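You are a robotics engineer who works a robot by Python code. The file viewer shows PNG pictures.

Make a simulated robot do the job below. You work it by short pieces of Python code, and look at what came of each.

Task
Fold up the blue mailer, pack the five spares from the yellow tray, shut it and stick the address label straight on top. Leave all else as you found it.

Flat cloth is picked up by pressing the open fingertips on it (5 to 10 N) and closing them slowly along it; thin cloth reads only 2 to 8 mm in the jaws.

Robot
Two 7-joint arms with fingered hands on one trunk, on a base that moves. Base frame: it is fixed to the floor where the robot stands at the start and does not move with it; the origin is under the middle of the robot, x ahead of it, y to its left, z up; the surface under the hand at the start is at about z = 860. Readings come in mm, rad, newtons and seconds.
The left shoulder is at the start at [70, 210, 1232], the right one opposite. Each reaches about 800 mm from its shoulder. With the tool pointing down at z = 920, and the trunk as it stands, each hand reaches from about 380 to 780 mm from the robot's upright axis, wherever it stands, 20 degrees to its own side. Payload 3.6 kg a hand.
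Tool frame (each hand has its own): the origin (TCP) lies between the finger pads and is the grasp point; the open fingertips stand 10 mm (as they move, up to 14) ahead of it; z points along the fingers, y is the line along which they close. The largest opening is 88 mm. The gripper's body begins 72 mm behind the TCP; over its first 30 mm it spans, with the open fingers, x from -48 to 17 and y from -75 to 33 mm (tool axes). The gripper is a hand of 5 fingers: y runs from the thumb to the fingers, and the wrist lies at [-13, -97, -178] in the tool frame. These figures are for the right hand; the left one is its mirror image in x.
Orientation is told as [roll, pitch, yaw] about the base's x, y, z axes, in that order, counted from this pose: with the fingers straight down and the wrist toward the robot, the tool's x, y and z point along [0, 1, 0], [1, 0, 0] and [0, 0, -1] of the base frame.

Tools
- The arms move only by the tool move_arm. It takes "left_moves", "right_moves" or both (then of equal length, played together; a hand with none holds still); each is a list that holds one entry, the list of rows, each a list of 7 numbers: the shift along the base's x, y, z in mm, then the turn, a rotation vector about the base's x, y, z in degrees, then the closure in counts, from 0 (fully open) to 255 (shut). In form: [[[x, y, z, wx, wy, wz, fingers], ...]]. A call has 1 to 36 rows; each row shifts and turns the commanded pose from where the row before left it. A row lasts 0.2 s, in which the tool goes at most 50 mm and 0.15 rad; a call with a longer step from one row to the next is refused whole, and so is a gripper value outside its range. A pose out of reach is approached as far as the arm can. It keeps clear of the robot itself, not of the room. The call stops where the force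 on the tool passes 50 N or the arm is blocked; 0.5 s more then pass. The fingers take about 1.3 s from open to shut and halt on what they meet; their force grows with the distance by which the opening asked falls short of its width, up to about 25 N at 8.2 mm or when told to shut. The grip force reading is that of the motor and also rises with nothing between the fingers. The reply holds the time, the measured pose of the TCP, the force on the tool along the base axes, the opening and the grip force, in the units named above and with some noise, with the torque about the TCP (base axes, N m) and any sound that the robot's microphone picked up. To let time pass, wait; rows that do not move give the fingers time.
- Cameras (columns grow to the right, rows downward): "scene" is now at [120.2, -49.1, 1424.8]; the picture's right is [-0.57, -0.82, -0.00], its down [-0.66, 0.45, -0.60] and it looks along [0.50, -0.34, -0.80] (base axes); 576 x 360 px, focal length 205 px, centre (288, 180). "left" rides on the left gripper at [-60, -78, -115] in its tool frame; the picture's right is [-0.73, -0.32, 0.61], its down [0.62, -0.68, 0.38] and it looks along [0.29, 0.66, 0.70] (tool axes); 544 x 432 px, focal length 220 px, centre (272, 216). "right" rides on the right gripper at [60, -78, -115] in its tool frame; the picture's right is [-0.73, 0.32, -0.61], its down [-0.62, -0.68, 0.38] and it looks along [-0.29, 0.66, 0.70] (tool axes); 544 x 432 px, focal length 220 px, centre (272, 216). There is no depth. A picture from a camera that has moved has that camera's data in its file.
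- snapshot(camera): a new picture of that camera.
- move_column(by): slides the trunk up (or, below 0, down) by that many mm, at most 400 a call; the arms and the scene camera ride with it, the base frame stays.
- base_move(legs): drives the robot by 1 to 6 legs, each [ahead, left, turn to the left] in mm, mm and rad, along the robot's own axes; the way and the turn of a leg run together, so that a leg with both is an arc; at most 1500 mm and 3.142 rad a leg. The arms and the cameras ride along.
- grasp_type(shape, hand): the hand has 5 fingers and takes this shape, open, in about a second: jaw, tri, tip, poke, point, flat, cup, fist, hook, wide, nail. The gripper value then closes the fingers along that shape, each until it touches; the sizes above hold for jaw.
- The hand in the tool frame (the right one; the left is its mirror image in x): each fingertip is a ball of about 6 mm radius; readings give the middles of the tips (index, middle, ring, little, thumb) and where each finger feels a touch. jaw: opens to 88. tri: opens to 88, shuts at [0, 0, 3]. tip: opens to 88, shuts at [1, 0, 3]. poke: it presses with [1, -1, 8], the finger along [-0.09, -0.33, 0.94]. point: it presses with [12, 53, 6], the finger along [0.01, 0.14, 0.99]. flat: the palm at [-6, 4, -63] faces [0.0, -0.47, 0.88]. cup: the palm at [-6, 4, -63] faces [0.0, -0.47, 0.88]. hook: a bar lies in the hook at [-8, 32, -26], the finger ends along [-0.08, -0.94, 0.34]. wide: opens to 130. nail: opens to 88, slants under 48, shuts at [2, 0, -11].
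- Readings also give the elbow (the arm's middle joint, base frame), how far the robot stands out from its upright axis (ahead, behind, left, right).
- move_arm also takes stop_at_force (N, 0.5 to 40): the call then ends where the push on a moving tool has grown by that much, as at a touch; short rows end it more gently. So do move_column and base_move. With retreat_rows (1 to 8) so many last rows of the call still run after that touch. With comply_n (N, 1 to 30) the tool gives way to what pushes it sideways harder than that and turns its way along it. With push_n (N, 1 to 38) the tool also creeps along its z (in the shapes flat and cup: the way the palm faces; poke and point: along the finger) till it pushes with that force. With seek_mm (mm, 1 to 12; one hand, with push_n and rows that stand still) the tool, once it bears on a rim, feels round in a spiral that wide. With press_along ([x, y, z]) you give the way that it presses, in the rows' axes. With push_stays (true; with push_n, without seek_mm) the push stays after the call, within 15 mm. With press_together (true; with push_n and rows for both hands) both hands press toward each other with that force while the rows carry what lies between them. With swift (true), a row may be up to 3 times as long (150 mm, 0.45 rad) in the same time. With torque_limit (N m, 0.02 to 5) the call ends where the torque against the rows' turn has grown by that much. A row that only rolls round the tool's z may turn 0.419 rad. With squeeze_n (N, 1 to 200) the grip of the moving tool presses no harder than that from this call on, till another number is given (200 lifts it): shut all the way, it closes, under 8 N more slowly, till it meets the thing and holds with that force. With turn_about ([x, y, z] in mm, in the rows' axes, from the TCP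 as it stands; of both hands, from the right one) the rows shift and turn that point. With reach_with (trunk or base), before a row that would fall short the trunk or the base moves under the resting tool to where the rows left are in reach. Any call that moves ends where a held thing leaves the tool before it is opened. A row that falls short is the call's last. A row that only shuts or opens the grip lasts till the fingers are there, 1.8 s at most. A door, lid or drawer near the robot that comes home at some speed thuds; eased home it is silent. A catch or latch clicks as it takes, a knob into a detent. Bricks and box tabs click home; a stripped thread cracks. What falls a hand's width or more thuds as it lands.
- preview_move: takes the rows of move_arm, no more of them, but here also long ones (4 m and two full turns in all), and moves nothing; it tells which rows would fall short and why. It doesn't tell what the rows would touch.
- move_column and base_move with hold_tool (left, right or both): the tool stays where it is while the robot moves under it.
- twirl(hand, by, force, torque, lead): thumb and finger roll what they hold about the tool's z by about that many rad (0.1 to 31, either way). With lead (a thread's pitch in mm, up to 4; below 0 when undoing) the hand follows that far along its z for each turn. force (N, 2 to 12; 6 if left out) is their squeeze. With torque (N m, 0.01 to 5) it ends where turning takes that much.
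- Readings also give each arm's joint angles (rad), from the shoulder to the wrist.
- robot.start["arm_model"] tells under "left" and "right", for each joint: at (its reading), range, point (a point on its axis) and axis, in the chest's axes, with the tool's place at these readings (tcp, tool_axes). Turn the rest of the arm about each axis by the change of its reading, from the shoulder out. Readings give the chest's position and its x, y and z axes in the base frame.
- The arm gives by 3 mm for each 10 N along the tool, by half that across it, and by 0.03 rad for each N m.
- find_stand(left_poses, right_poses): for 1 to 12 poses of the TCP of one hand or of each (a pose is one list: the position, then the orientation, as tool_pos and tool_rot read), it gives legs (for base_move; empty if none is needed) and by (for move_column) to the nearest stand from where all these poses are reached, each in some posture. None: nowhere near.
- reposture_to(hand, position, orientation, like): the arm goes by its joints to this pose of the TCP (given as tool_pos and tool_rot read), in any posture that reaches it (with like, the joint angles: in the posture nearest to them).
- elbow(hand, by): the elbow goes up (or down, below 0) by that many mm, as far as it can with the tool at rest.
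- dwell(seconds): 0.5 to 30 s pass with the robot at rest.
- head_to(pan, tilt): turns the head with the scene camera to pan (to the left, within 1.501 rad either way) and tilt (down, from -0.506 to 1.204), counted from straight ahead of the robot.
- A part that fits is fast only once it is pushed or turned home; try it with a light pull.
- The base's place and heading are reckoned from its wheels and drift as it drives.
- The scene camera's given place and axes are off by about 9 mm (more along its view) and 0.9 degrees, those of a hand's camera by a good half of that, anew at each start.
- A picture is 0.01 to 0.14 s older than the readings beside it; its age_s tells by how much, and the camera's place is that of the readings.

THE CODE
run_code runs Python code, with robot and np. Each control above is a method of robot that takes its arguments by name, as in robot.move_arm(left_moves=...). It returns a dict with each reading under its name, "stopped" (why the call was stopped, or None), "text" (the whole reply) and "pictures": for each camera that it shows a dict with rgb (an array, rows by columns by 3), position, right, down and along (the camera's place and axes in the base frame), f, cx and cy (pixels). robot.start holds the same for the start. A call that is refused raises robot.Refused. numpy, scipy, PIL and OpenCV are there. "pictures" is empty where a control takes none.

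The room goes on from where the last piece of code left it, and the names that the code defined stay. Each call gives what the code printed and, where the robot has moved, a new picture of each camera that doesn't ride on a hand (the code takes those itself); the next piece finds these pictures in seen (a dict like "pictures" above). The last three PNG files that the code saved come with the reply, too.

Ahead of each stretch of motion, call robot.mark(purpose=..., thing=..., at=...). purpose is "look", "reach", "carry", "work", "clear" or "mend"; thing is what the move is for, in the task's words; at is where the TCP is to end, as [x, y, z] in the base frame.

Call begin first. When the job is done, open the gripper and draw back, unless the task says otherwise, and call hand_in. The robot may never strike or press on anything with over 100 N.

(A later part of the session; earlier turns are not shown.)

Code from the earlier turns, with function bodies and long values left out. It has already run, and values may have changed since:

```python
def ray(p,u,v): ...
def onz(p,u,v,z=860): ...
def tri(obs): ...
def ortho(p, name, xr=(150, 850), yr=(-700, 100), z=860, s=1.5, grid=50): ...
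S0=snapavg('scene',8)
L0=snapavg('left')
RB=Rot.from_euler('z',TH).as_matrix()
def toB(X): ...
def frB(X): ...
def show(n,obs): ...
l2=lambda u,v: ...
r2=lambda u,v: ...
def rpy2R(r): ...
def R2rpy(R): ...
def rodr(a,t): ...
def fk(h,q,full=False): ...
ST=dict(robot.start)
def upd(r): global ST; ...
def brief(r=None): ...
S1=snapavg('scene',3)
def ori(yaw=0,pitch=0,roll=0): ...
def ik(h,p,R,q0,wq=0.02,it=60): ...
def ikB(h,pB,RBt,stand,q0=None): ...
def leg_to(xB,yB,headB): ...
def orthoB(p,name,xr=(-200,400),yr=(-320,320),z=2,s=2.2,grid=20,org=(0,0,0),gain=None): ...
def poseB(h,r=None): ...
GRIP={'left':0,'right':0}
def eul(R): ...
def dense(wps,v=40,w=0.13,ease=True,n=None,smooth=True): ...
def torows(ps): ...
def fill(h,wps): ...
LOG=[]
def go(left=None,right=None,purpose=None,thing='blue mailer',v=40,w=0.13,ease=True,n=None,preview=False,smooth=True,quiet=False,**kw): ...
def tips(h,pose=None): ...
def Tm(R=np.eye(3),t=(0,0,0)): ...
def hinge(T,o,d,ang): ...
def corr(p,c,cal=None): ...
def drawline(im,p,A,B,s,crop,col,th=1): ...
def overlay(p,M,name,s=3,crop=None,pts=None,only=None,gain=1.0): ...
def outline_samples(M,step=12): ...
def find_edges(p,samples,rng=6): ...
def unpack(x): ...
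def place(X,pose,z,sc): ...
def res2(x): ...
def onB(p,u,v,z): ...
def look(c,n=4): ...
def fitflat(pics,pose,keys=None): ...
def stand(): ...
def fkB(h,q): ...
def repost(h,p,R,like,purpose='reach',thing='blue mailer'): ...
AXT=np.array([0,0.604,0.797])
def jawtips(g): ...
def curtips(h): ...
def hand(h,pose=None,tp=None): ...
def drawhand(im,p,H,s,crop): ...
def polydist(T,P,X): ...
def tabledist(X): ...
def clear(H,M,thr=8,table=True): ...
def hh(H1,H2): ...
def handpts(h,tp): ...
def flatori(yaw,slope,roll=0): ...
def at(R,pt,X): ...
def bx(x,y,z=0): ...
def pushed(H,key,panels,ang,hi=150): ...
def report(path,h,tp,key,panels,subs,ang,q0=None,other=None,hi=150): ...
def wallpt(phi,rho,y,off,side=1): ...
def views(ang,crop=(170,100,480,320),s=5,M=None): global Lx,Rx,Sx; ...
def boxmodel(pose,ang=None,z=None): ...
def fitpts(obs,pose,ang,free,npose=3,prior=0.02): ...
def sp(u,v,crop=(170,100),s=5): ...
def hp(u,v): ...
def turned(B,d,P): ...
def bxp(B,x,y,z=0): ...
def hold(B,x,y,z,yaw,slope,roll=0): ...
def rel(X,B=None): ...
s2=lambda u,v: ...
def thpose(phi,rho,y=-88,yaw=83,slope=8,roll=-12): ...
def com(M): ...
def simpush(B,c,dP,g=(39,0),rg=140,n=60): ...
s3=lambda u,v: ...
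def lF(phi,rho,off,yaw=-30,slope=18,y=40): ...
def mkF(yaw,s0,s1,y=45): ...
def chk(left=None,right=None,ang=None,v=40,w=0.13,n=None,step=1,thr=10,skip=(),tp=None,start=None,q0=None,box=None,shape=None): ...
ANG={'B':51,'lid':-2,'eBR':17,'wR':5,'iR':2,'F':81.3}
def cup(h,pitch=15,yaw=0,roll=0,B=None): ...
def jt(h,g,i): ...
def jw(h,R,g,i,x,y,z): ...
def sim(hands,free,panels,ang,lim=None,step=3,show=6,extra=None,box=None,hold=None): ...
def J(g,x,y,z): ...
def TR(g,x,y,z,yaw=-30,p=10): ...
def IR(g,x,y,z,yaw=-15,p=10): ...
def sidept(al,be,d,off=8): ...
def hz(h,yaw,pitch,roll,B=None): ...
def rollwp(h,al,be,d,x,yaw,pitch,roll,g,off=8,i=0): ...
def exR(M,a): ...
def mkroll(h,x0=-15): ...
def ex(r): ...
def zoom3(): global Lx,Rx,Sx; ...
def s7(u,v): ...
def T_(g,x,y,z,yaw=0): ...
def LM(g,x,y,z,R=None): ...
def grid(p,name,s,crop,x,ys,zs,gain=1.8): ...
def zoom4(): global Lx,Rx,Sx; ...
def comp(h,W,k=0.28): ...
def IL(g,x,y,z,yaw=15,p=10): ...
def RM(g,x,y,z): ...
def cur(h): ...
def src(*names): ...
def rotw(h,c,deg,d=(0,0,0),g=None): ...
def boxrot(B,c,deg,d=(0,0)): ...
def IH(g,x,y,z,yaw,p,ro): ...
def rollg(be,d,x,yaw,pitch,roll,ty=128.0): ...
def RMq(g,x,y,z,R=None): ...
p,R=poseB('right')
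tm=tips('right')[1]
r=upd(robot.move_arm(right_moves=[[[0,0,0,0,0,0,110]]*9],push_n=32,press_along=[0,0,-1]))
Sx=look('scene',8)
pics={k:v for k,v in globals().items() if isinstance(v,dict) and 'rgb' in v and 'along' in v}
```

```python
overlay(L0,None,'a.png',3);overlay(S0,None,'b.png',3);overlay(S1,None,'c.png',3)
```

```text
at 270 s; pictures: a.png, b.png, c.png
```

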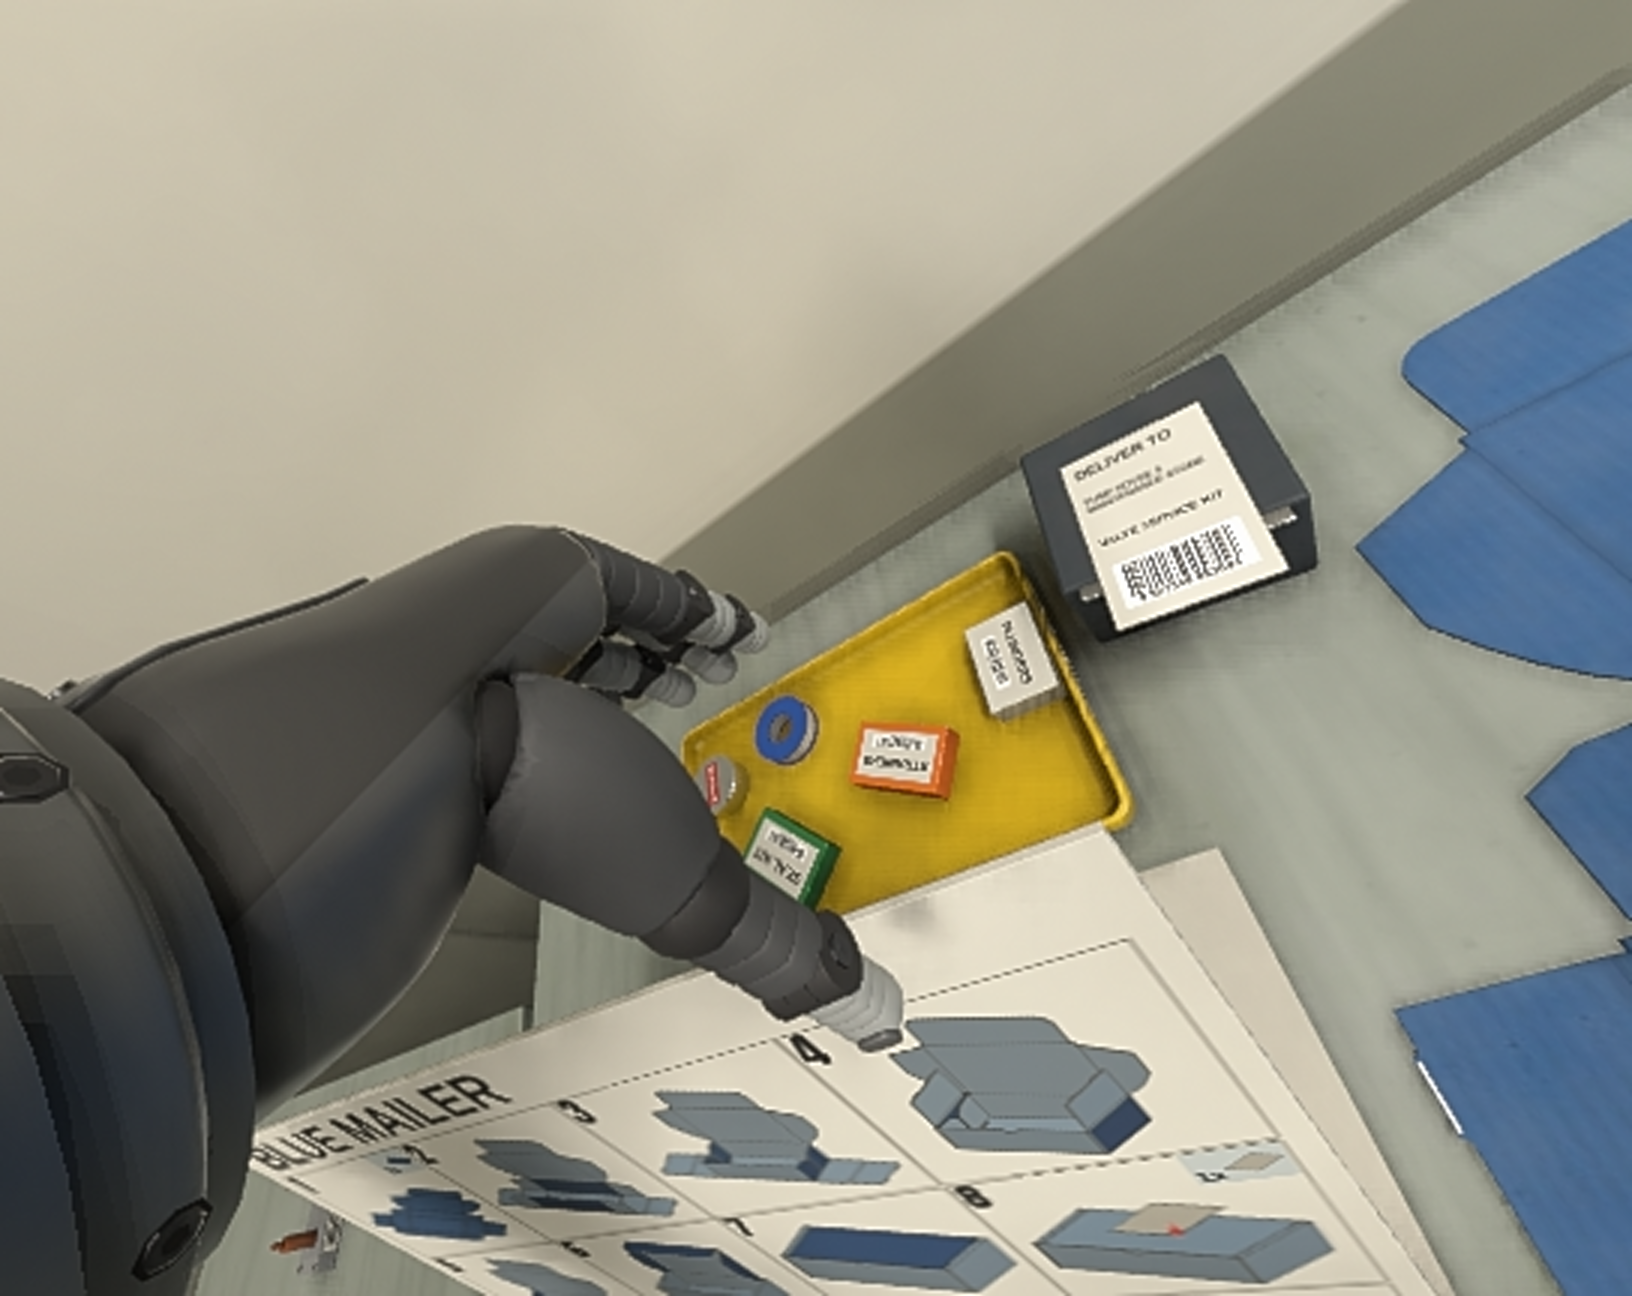

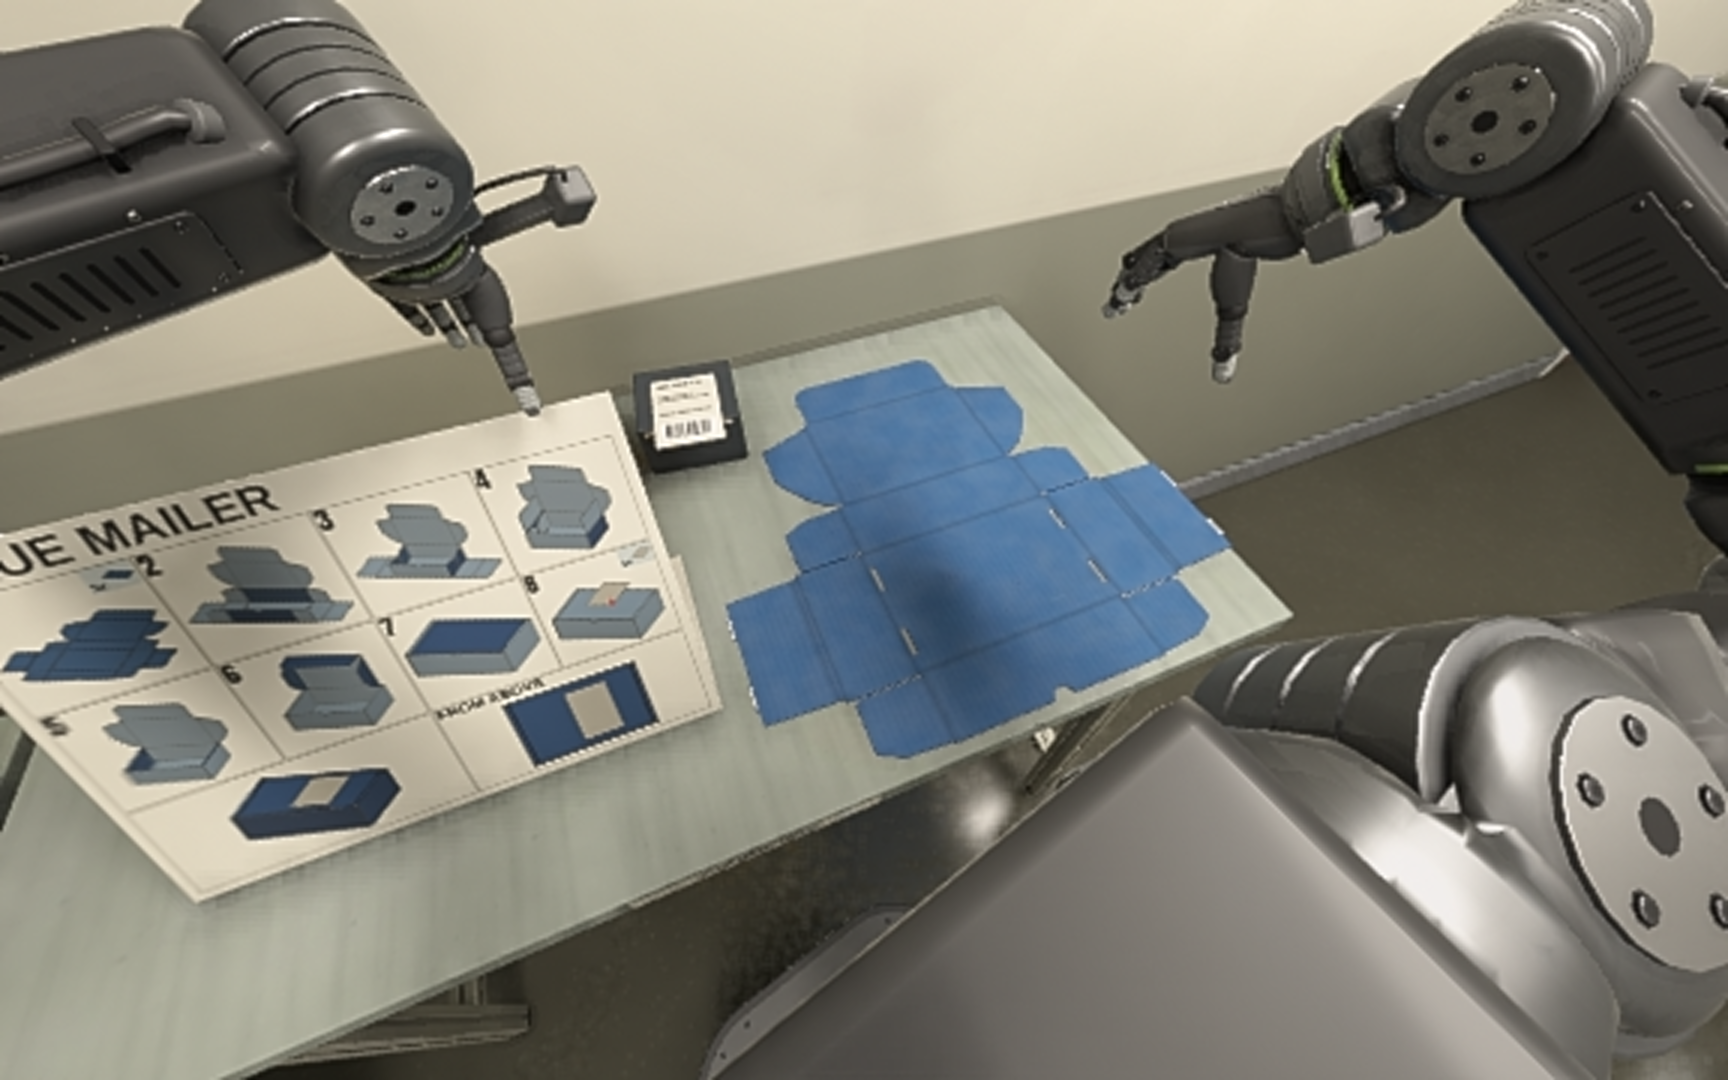

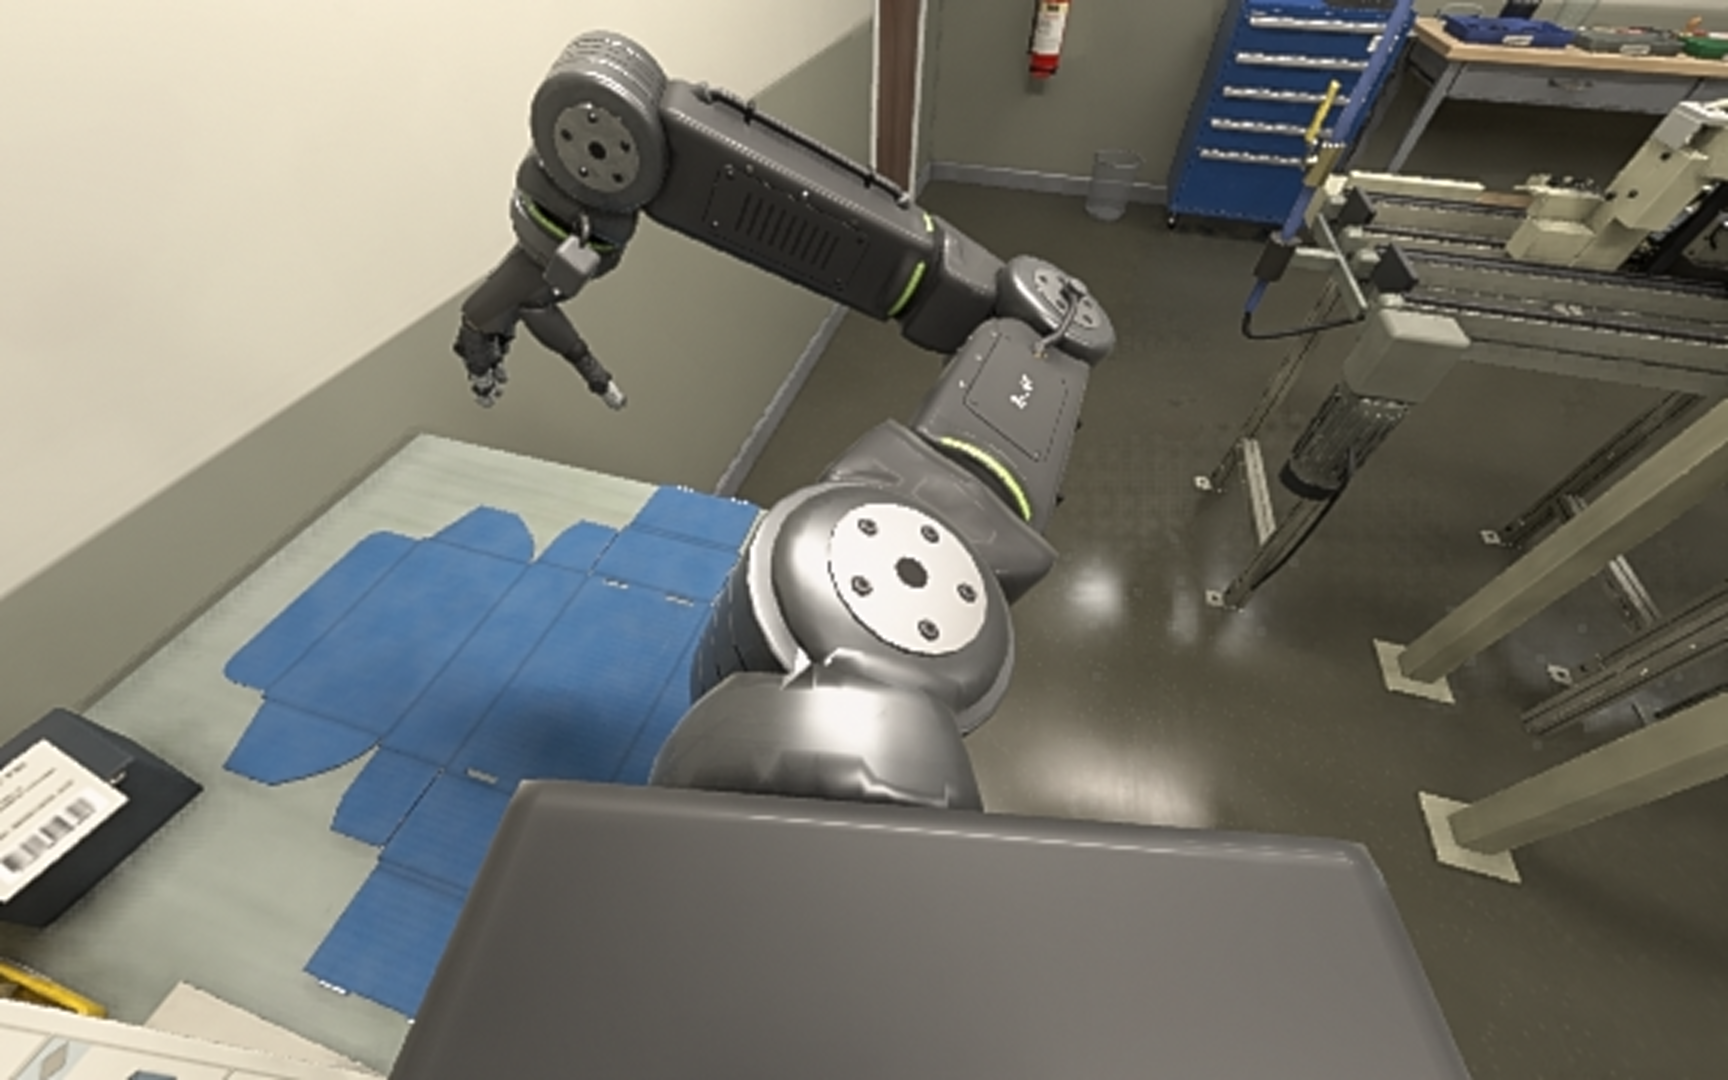

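```python
Cx=np.array(ST['chest axes']).T;c0_=np.array(ST['chest position'])
def chestpose(p,zdir,ydir):
    z=np.array(zdir,float);z/=np.linalg.norm(z);y=np.array(ydir,float);y-=z*(y@z);y/=np.linalg.norm(y)
    return toB(Cx@[p[0],p[1],p[2]-c0_[2]]+c0_),RB.T@Cx@np.c_[np.cross(y,z),y,z]
def pv(h,poses):
    ps=[cur(h)]+[(a,b,GRIP[h]) for a,b in poses]
    return robot.preview_move(**{h+'_moves':[torows(ps)]})
for x in (200,140,80,20):
    poses=[chestpose((380,-200,950),(0,0.3,-1),(1,1,0)),chestpose((x+60,-260,850),(0,1,-0.5),(0,1,2))]+[chestpose((x,y,850),(0,1,-0.5),(0,1,2)) for y in range(-220,41,20)]
    rr=pv('right',poses);print(x,rr['text'][:900]);print()
```

```text
200 right hand would fall short: row 2, 3 (row 2: joint 5, 6 at its end (1 is at the shoulder); short by 17.0 mm and 0.105 rad; another posture of the arm reaches the last pose; with reach_with the robot looks for a place from which the rows are in reach)
right fingertips at the last pose, as now bent (base frame): [[-71.0, -376.0, 860.0], [-57.0, -378.0, 857.0], [-43.0, -377.0, 861.0], [-31.0, -385.0, 868.0], [-65.0, -406.0, 805.0]]

140 right hand would fall short: row 2, 3 (row 2: joint 5, 6 at its end (1 is at the shoulder); short by 19.0 mm and 0.105 rad; another posture of the arm reaches the last pose; with reach_with the robot looks for a place from which the rows are in reach)
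right fingertips at the last pose, as now bent (base frame): [[-131.0, -377.0, 860.0], [-117.0, -379.0, 857.0], [-103.0, -379.0, 861.0], [-91.0, -386.0, 868.0], [-125.0, -408.0, 805.0]]

80 right hand would fall short: row 2, 3, 4, 5, 6, 7, 8, 9, 10, 11, 12, 13, 14, 15, 16 (row 2: joint 5 at its end (1 is at the shoulder); short by 201.0 mm and 0.873 rad; another posture of the arm reaches the last pose; with reach_with the robot looks for a place from which the rows are in reach)
right fingertips at the last pose, as now bent (base frame): [[-191.0, -379.0, 860.0], [-177.0, -381.0, 857.0], [-163.0, -380.0, 861.0], [-151.0, -388.0, 868.0], [-185.0, -409.0, 805.0]]

20 right hand would fall short: row 2, 3, 4, 5, 6, 7, 8, 9, 10, 11, 12, 13, 14, 15, 16 (row 2: joint 3, 5 at its end (1 is at the shoulder); short by 227.0 mm and 0.803 rad; no clear posture reaches the last pose from here; it does with the base 0.0 mm ahead and 100.0 to the left; it does with the tool turned by [-0.192, 0.087, 0.157] rad about the base axes; with reach_with the robot looks for a place from which the rows are in reach)
right fingertips at the last pose, as now bent (base frame): [[-251.0, -380.0, 860.0], [-237.0, -382.0, 858.0], [-223.0, -382.0, 861.0], [-211.0, -389.0, 868.0], [-245.0, -410.0, 805.0]]
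at 270 s; pictures: scene
```

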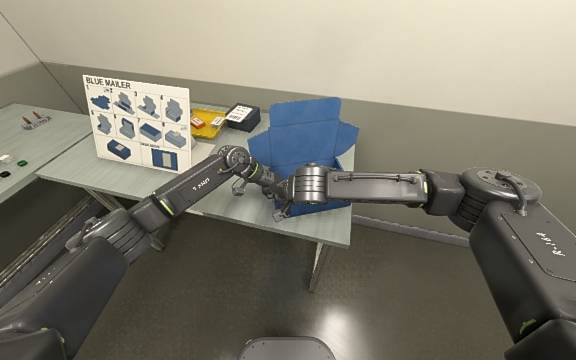

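```python
def ok(p,zd=(0,1,-0.5),yd=(0,1,2)):
    rr=pv('right',[chestpose((380,-200,950),(0,0.3,-1),(1,1,0)),chestpose((260,-260,p[2]),zd,yd),chestpose(p,zd,yd)]);t=rr['text']
    return 0 if 'no clear posture' in t else 1
print('front',[(x,ok((x,20,850))) for x in (70,60,50,40,30)])
print('side x=-40',[(y,ok((-40,y,850))) for y in (-160,-130,-110,-90,-70,-50)])
print('side x=-130',[(y,ok((-130,y,850))) for y in (-160,-130,-110,-90,-70)])
print('up x=110',[(z,ok((110,20,z))) for z in (900,950,1000,1050)])
```

```text
front [(70, 1), (60, 1), (50, 1), (40, 1), (30, 1)]
side x=-40 [(-160, 1), (-130, 0), (-110, 0), (-90, 0), (-70, 0), (-50, 0)]
side x=-130 [(-160, 1), (-130, 0), (-110, 0), (-90, 0), (-70, 0)]
up x=110 [(900, 1), (950, 1), (1000, 1), (1050, 1)]
at 270 s; pictures: scene
```

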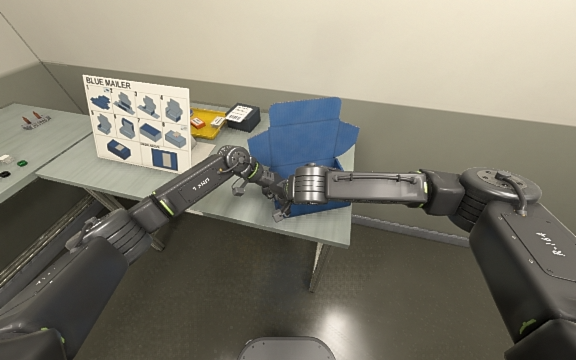

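```python
Sx=look('scene',8)
print('legs',onB(Sx,935/3,874/3,-860).round(0),onB(Sx,484/3,750/3,-860).round(0))
print('table FL',onB(Sx,108/3,520/3,2).round(0),'FR',onB(Sx,1050/3,735/3,2).round(0))
for z in(-700,-600,-500): 
    print('base',z,[ (Cx.T@(onz(Sx,u/3,v/3,860+z)-c0_))[:2].round(0).tolist() for u,v in((860,1008),(780,1010),(712,1078),(1008,1078))])
L0c=corr(L0,'left')
orthoB(L0c,'a.png',xr=(140,420),yr=(170,720),z=22,s=2.8,grid=20)
overlay(Sx,None,'b.png',6,(40,150,370,330),gain=1.8)
print(boxmodel([0,0,0],{})['wL'][1].round(0).tolist(),boxmodel([0,0,0],{})['flap'][1].round(0).tolist(),boxmodel([0,0,0],{})['lid'][1].round(0).tolist())
```

```text
legs [-101. -237. -860.] [ -99.  847. -860.]
table FL [-168.  882.    2.] FR [-165. -278.    2.]
base -700 [[230.0, -4.0], [226.0, 128.0], [142.0, 226.0], [144.0, -235.0]]
base -600 [[223.0, -3.0], [220.0, 118.0], [142.0, 208.0], [144.0, -217.0]]
base -500 [[216.0, -3.0], [213.0, 108.0], [142.0, 190.0], [144.0, -198.0]]
[[153.0, 110.0, 4.0], [156.0, 125.0, 4.0], [169.0, 142.0, 4.0], [191.0, 160.0, 4.0], [219.0, 176.0, 4.0], [272.0, 176.0, 4.0], [293.0, 110.0, 4.0]] [[301.0, 104.0, 4.0], [352.0, 104.0, 4.0], [365.0, 99.0, 4.0], [370.0, 87.0, 4.0], [370.0, -87.0, 4.0], [365.0, -99.0, 4.0], [352.0, -104.0, 4.0], [301.0, -104.0, 4.0]] [[151.0, 110.0, 4.0], [301.0, 110.0, 4.0], [301.0, -110.0, 4.0], [151.0, -110.0, 4.0]]
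at 270 s; pictures: a.png, b.png
```

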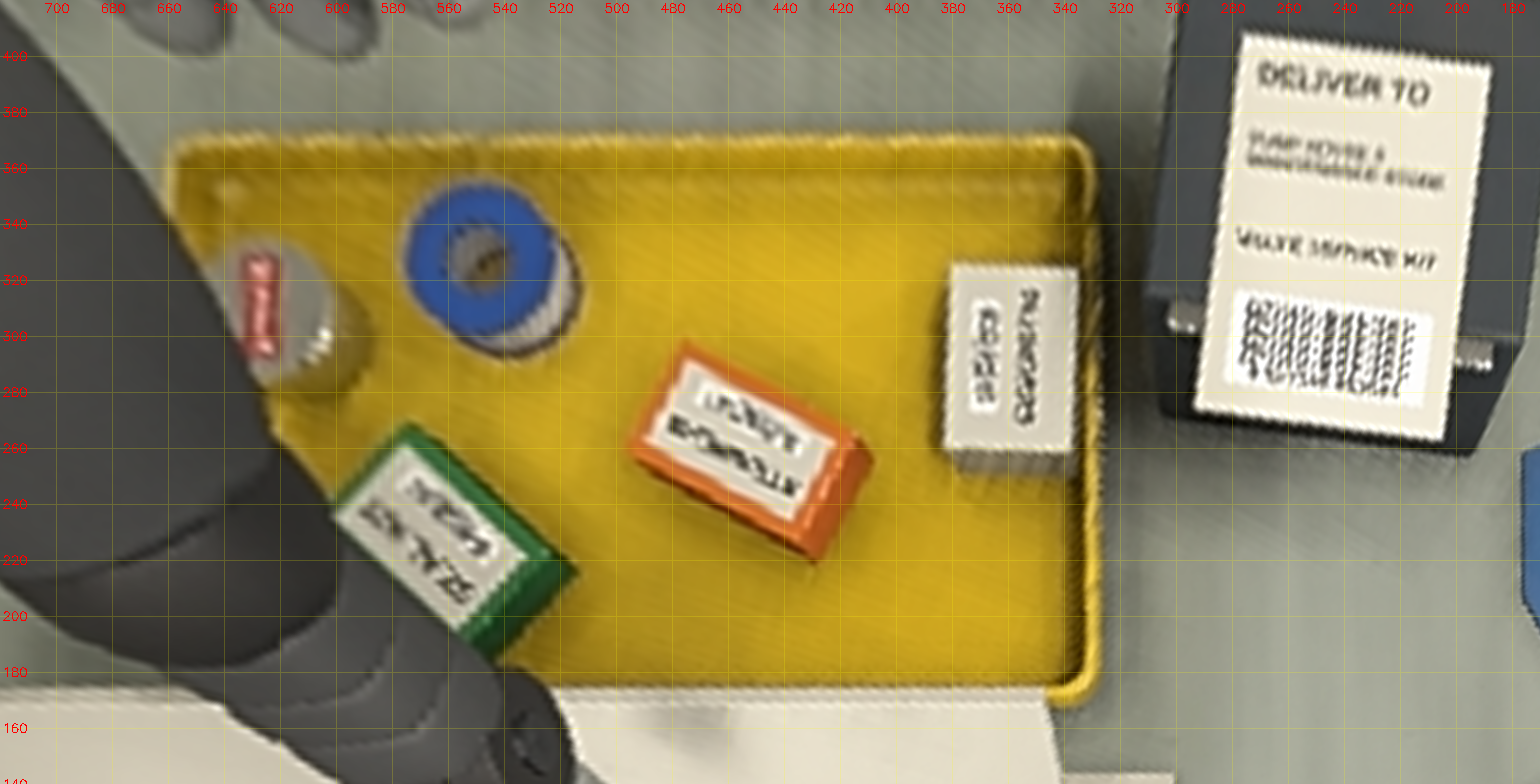

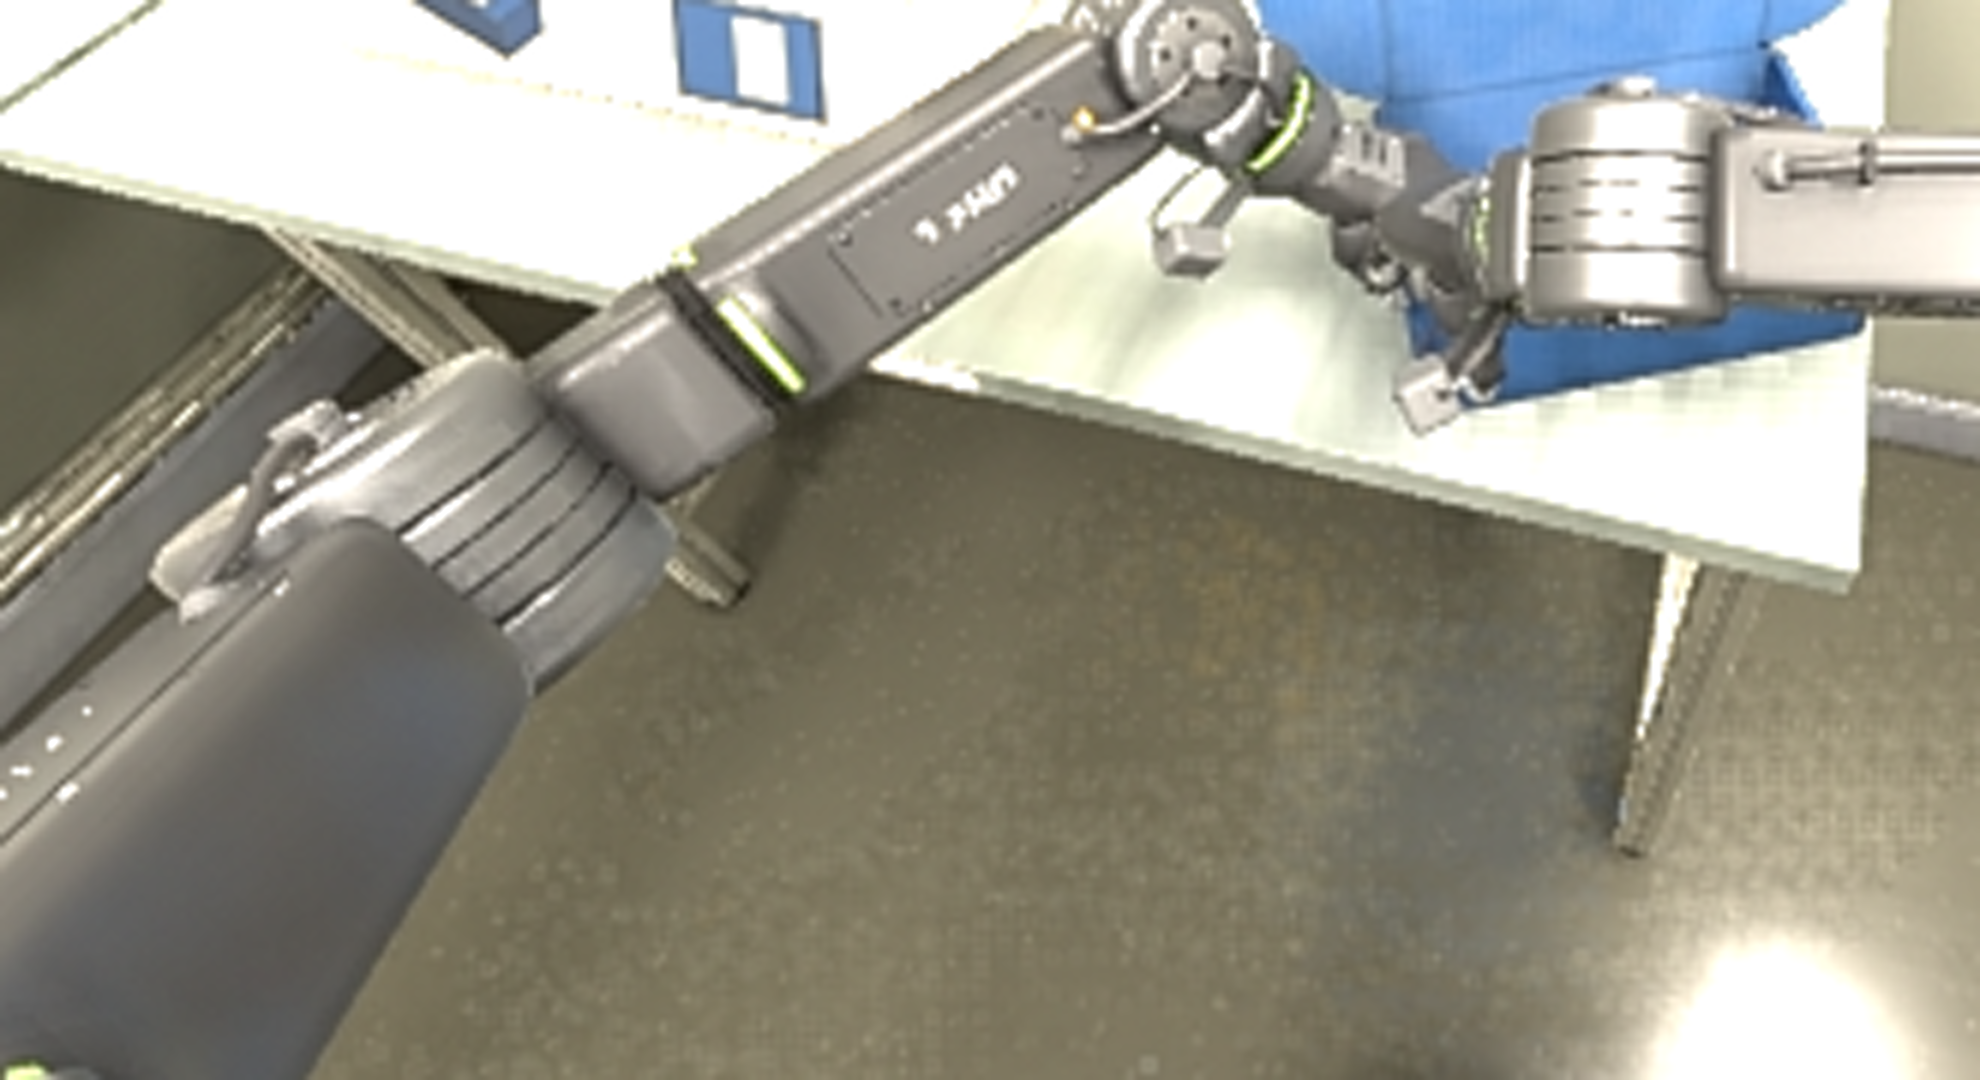

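```python
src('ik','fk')
def swv(h,q):
    p,R,P,AX=fk(h,q,True);S=P[1];E=P[3];W=P[5];n=(W-S)/np.linalg.norm(W-S);e=(E-S)-n*((E-S)@n)
    dn=np.array([0,0,-1.])-n*(-n[2]);dn/=np.linalg.norm(dn);out=np.cross(n,dn)*(1 if h=='left' else -1)
    return np.degrees(np.arctan2(e@out,e@dn)),W,np.linalg.norm(W-S),R
last={}
for r_ in LOG:
    for h in('left','right'):
        if h+'_joint angles' not in r_: continue
        q=np.array(r_[h+'_joint angles'])
        if h in last and np.abs(q-last[h]).max()<0.35: continue
        last[h]=q;s,W,d,R=swv(h,q);print(h[0],r_['time_s'],'sw',int(s),'W',W.round(0).astype(int).tolist(),int(d),'ax',np.round(R@[0.06*(1 if h=='right' else -1),.48,.88],1).tolist(),np.round(q,1).tolist())
```

```text
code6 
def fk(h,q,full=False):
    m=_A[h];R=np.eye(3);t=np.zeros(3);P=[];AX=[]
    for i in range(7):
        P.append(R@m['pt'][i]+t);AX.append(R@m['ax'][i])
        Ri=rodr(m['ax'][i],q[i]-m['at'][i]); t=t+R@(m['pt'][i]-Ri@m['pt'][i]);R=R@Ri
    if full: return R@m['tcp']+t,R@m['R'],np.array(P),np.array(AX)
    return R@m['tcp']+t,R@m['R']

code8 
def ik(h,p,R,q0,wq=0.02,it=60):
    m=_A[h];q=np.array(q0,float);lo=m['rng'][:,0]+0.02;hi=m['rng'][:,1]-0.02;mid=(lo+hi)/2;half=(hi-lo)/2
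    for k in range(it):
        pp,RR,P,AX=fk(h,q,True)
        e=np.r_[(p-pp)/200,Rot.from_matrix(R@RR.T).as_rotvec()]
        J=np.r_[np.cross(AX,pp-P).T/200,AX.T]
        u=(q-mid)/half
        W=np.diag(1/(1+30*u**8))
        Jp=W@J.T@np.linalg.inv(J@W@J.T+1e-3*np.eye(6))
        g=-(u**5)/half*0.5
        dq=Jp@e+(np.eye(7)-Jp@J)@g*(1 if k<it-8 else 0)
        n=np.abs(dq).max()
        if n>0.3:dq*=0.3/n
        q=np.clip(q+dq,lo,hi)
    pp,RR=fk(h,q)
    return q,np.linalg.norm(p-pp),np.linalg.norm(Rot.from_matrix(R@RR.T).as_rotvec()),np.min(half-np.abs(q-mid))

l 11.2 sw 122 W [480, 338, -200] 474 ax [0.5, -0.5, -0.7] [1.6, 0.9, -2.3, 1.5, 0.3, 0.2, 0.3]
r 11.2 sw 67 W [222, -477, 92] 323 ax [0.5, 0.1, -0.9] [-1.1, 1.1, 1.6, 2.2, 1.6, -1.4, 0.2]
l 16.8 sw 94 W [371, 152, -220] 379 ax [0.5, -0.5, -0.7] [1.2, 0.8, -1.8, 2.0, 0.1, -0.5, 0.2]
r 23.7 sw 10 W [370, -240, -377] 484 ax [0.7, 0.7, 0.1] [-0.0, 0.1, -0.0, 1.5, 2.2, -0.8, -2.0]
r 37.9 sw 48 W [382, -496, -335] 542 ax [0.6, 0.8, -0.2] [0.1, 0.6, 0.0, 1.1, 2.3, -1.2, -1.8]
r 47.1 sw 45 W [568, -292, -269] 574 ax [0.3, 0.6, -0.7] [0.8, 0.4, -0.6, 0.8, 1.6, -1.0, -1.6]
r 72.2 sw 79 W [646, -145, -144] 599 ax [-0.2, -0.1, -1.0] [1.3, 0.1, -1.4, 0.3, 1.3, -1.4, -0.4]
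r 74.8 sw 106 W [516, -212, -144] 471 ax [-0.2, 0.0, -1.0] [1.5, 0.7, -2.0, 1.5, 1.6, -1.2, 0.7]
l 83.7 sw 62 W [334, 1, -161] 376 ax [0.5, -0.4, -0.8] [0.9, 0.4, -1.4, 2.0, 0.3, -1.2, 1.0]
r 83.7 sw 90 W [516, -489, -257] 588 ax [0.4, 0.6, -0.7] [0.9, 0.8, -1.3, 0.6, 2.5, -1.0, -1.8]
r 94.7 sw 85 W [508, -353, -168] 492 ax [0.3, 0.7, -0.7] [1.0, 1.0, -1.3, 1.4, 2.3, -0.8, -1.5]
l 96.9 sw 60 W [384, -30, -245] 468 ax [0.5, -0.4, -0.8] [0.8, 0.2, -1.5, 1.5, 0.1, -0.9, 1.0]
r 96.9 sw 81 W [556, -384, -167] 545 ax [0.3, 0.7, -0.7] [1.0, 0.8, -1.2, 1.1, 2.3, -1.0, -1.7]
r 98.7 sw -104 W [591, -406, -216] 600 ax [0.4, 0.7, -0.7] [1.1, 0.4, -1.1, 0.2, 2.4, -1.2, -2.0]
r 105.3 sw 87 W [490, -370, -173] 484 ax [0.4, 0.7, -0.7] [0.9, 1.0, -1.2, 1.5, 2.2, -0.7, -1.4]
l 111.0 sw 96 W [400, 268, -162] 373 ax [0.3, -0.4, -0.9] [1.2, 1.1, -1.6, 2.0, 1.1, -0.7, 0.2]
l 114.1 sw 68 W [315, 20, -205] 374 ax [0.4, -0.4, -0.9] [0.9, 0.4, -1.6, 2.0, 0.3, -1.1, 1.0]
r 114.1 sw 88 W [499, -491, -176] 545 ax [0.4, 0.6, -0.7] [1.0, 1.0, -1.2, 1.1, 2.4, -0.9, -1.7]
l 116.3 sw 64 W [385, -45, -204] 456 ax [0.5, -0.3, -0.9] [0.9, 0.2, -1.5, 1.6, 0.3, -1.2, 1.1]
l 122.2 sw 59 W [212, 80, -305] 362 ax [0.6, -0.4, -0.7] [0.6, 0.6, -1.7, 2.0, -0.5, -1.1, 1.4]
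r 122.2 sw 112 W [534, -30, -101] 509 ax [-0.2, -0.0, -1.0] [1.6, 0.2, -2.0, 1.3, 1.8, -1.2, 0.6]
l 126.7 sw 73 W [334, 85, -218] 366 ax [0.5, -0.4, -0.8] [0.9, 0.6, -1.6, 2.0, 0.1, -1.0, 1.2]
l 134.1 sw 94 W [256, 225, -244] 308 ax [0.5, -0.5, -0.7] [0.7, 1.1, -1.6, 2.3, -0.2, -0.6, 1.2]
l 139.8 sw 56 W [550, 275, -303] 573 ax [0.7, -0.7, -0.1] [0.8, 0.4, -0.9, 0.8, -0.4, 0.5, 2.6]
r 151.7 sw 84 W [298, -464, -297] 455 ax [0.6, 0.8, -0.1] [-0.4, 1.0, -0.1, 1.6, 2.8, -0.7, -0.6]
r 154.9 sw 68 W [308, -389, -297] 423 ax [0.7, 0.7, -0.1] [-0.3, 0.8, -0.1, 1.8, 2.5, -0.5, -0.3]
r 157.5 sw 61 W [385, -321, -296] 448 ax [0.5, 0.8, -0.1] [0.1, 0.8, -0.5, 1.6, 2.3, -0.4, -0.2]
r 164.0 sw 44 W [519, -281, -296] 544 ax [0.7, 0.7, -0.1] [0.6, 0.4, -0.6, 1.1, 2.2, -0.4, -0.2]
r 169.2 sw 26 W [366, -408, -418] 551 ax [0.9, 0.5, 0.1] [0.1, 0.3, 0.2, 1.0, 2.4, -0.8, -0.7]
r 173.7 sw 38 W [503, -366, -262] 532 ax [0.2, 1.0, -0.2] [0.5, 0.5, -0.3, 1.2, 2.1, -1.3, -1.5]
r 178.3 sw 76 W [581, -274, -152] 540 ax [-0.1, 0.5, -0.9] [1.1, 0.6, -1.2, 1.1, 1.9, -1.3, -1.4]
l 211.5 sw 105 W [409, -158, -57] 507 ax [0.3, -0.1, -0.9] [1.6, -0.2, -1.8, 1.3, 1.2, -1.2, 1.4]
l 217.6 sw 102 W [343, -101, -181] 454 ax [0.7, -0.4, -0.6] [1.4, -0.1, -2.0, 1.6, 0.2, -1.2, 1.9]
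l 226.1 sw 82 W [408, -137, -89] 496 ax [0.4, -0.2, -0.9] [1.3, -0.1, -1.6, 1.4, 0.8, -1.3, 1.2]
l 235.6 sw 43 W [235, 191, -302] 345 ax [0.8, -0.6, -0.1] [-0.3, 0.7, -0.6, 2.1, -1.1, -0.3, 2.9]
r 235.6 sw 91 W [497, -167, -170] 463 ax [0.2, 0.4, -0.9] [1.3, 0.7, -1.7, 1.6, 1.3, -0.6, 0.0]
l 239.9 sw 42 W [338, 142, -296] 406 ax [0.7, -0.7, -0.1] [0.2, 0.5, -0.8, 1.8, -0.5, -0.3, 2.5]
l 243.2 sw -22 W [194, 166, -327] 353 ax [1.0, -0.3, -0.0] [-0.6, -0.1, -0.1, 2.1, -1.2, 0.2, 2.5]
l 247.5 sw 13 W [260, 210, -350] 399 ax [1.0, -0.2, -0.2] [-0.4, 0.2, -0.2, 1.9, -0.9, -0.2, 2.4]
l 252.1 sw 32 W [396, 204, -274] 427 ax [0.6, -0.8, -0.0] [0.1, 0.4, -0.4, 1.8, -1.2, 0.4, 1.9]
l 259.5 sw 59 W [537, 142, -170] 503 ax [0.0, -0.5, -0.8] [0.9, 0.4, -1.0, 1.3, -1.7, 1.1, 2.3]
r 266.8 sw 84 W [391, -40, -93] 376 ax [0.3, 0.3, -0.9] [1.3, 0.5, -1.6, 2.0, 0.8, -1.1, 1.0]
at 270 s; pictures: none, as the robot has not moved
```

```python
S0c=corr(S0,'scene')
for nm,ob in dict(TR=[(Sx,568/3,266/3),(S0c,610/3,391/3),(L0c,1103/3,823/3)],TL=[(Sx,247/3,224/3),(L0c,248/3,1143/3)],BR=[(S0c,722/3,708/3)],BL=[(Sx,292/3,472/3),(S0c,197/3,905/3)],footR=[(Sx,648/3,434/3),(L0c,1220/3,848/3)]).items():
    if len(ob)>1: X,e=tri(ob);print(nm,toB(X).round(0),np.round(e,1))
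    else: print(nm,onB(*ob[0],3).round(0))
print('BL',onB(Sx,292/3,472/3,3).round(0),'foot',onB(Sx,648/3,434/3,4).round(0),onB(L0c,1220/3,848/3,4).round(0))
for nm,ob in dict(labFL=[(Sx,678/3,356/3),(L0c,1118/3,630/3),(S0c,655/3,449/3)],labFR=[(Sx,721/3,366/3),(L0c,1287/3,572/3),(S0c,727/3,439/3)],labBR=[(Sx,758/3,326/3),(L0c,1199/3,402/3),(S0c,713/3,373/3)]).items():
    X,e=tri(ob);print(nm,toB(X).round(0),np.round(e,1))
```

```text
TR [107. 301. 267.] [0.4 0.5 0.2]
TL [105. 717. 263.] [5.5 5.5]
BR [-41. 303.   3.]
BL [-48. 715.  14.] [1.3 1.3]
footR [146. 301.  10.] [0.1 0.1]
BL [-39. 732.   3.] foot [152. 305.   4.] [147. 301.   4.]
labFL [250. 291.  72.] [2.7 2.1 2.1]
labFR [235. 215.  76.] [2.3 1.1 2.1]
labBR [347. 201.  80.] [0.7 0.9 1.1]
at 270 s; pictures: none, as the robot has not moved
```

```python
CARD=np.array([[-42,301,2],[108,301,267],[108,730,267],[-42,730,2.]])
def rectdist(Q,X):
    o=Q[0];u=Q[1]-o;v=Q[3]-o;lu,lv=np.linalg.norm(u),np.linalg.norm(v);u=u/lu;v=v/lv;d=X-o
    a=np.clip(d@u,0,lu);b=np.clip(d@v,0,lv);return np.linalg.norm(d-a[:,None]*u-b[:,None]*v,axis=1)
def shoulder(h,st):
    a=np.radians(st[2]);s=1 if h=='left' else -1
    return np.array([st[0]+68*np.cos(a)-s*208*np.sin(a),st[1]+68*np.sin(a)+s*208*np.cos(a),st[3]-860])
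def wristB(h,p,R): return p+R@np.array([13 if h=='left' else -13,-97,-178.])
def elbowB(h,S,W,sw):
    d=np.linalg.norm(W-S);n=(W-S)/d
    if d>598: return None
    a=(308**2-293**2+d*d)/2/d;rr=np.sqrt(308**2-a*a);dn=np.array([0,0,-1.])+n*n[2];dn/=np.linalg.norm(dn);out=np.cross(n,dn)*(1 if h=='left' else -1)
    return S+n*a+rr*(np.cos(np.radians(sw))*dn+np.sin(np.radians(sw))*out)
def armpts(S,E,W):
    t=np.linspace(0,1,21)[:,None];return np.r_[S+(E-S)*t,E+(W-E)*t],np.r_[np.full(20,55.),62,62,np.full(18,46.),52,52]
def gori(psi,pitch=0,roll=0):
    "jaw axis at yaw psi; pitch>0 puts the wrist forward; roll about the jaw axis"
    return ori(psi,pitch,roll)
def evalg(h,st,p,R,sws=(80,100,125)):
    S=shoulder(h,st);W=wristB(h,p,R);o=[]
    for sw in sws:
        E=elbowB(h,S,W,sw)
        if E is None: return -999,999,np.linalg.norm(W-S)
        X,rr=armpts(S,E,W);f=(W-E)/293;ax=R@np.array([0,.6,.8])
        o.append(((rectdist(CARD,X)-rr).min(),np.degrees(np.arccos(f@ax))))
    o=np.array(o);return o[:,0].min(),o[:,1].max(),np.linalg.norm(W-S)
print(AXT,wristB('left',np.zeros(3),ori(0,10,0)).round(),wristB('left',np.zeros(3),ori(0,0,20)).round())
SP=dict(white=((291,357,16),[0,180]),orange=((261,454,16),[-30,-120,60]),green=((228,560,16),[-45,-135,45]),tape=((326,545,14),[-50,-70,-90,-110]),tin=((308,622,16),[-20,0,20]))
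res=[]
for hd in (10,0,-15,-30,-45):
    a=np.radians(hd);x=-166-45-(10*np.cos(a)+120*abs(np.sin(a)))
    for y in (200,260,320,380):
        for zc in (1240,1320,1400):
            st=(x,y,hd,zc);row=[]
            for k,(p,psis) in SP.items():
                best=(-999,)
                for psi in psis:
                    for pi in (0,12):
                        for ro in (-25,-12,0,12,25):
                            c,b,d=evalg('left',st,np.array(p,float),gori(psi,pi,ro))
                            sc=min(c,45)-max(0,b-72)*4-max(0,d-575)*2-pi*0.5-abs(ro)*0.25
                            if sc>best[0]:best=(round(sc),psi,pi,ro,round(c),round(b),round(d))
                row.append(best)
            db=np.linalg.norm(wristB('left',np.array([-20,-110,20.]),ori(-60))-shoulder('left',st))
            res.append((min(b[0] for b in row)-max(0,db-570),np.round(st).tolist(),round(db),row))
res.sort(key=lambda t:-t[0])
for t in res[:8]:print(t)
```

```text
[0.    0.604 0.797] [-65.  13. 192.] [-97. -49. 172.]
(-38, [-303.0, 320.0, -45.0, 1400.0], 558, [(-9, 180, 12, 12, 28, 79, 565), (-3, -120, 12, 0, 3, 68, 531), (-38, -135, 12, 12, -26, 73, 528), (4, -70, 12, 0, 10, 55, 571), (-24, -20, 12, -12, -15, 48, 573)])
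(-40, [-280.0, 320.0, -30.0, 1320.0], 555, [(-34, 0, 12, 0, -28, 62, 440), (-31, -120, 12, 0, -25, 71, 488), (-40, -45, 0, 0, -40, 40, 426), (-25, -90, 12, 0, -19, 67, 538), (-40, -20, 0, 0, -40, 34, 475)])
(-42, [-221.0, 260.0, 0.0, 1320.0], 562, [(-34, 0, 12, 12, -25, 69, 480), (-35, -120, 12, 0, -26, 73, 519), (-42, -45, 0, 0, -42, 40, 451), (-22, -90, 12, 0, -16, 68, 569), (-41, -20, 0, 0, -41, 34, 501)])
(-42, [-252.0, 260.0, -15.0, 1320.0], 537, [(-35, 0, 12, 12, -26, 70, 457), (-39, -120, 12, 0, -27, 73, 503), (-42, -45, 0, 0, -42, 41, 446), (-24, -90, 12, 0, -18, 69, 558), (-42, -20, 0, 0, -42, 34, 496)])
(-42, [-280.0, 260.0, -30.0, 1400.0], 549, [(-13, 180, 12, 12, 29, 80, 572), (-4, -120, 12, 0, 2, 69, 540), (-42, -135, 12, 12, -26, 74, 539), (-7, -70, 12, 0, 13, 57, 582), (-27, -20, 12, 0, -21, 40, 557)])
(-42, [-303.0, 200.0, -45.0, 1400.0], 470, [(-26, 180, 12, 12, 28, 83, 570), (-17, -120, 12, 0, 1, 75, 562), (-42, -45, 0, 0, -42, 53, 558), (-21, -50, 12, 12, -12, 43, 574), (-25, 20, 12, 12, -16, 37, 570)])
(-42, [-303.0, 380.0, -45.0, 1320.0], 565, [(-35, 0, 12, 0, -29, 63, 436), (-29, -120, 12, 0, -23, 70, 480), (-42, -45, 0, 0, -42, 39, 415), (-25, -70, 12, -12, -16, 67, 546), (-40, -20, 0, 0, -40, 34, 463)])
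(-43, [-221.0, 200.0, 0.0, 1240.0], 474, [(-43, 0, 0, 0, -43, 62, 396), (-41, -30, 0, 0, -41, 43, 399), (-43, -45, 0, 0, -43, 51, 437), (-43, -70, 0, 0, -43, 68, 547), (-42, -20, 0, 0, -42, 43, 492)])
at 270 s; pictures: none, as the robot has not moved
```

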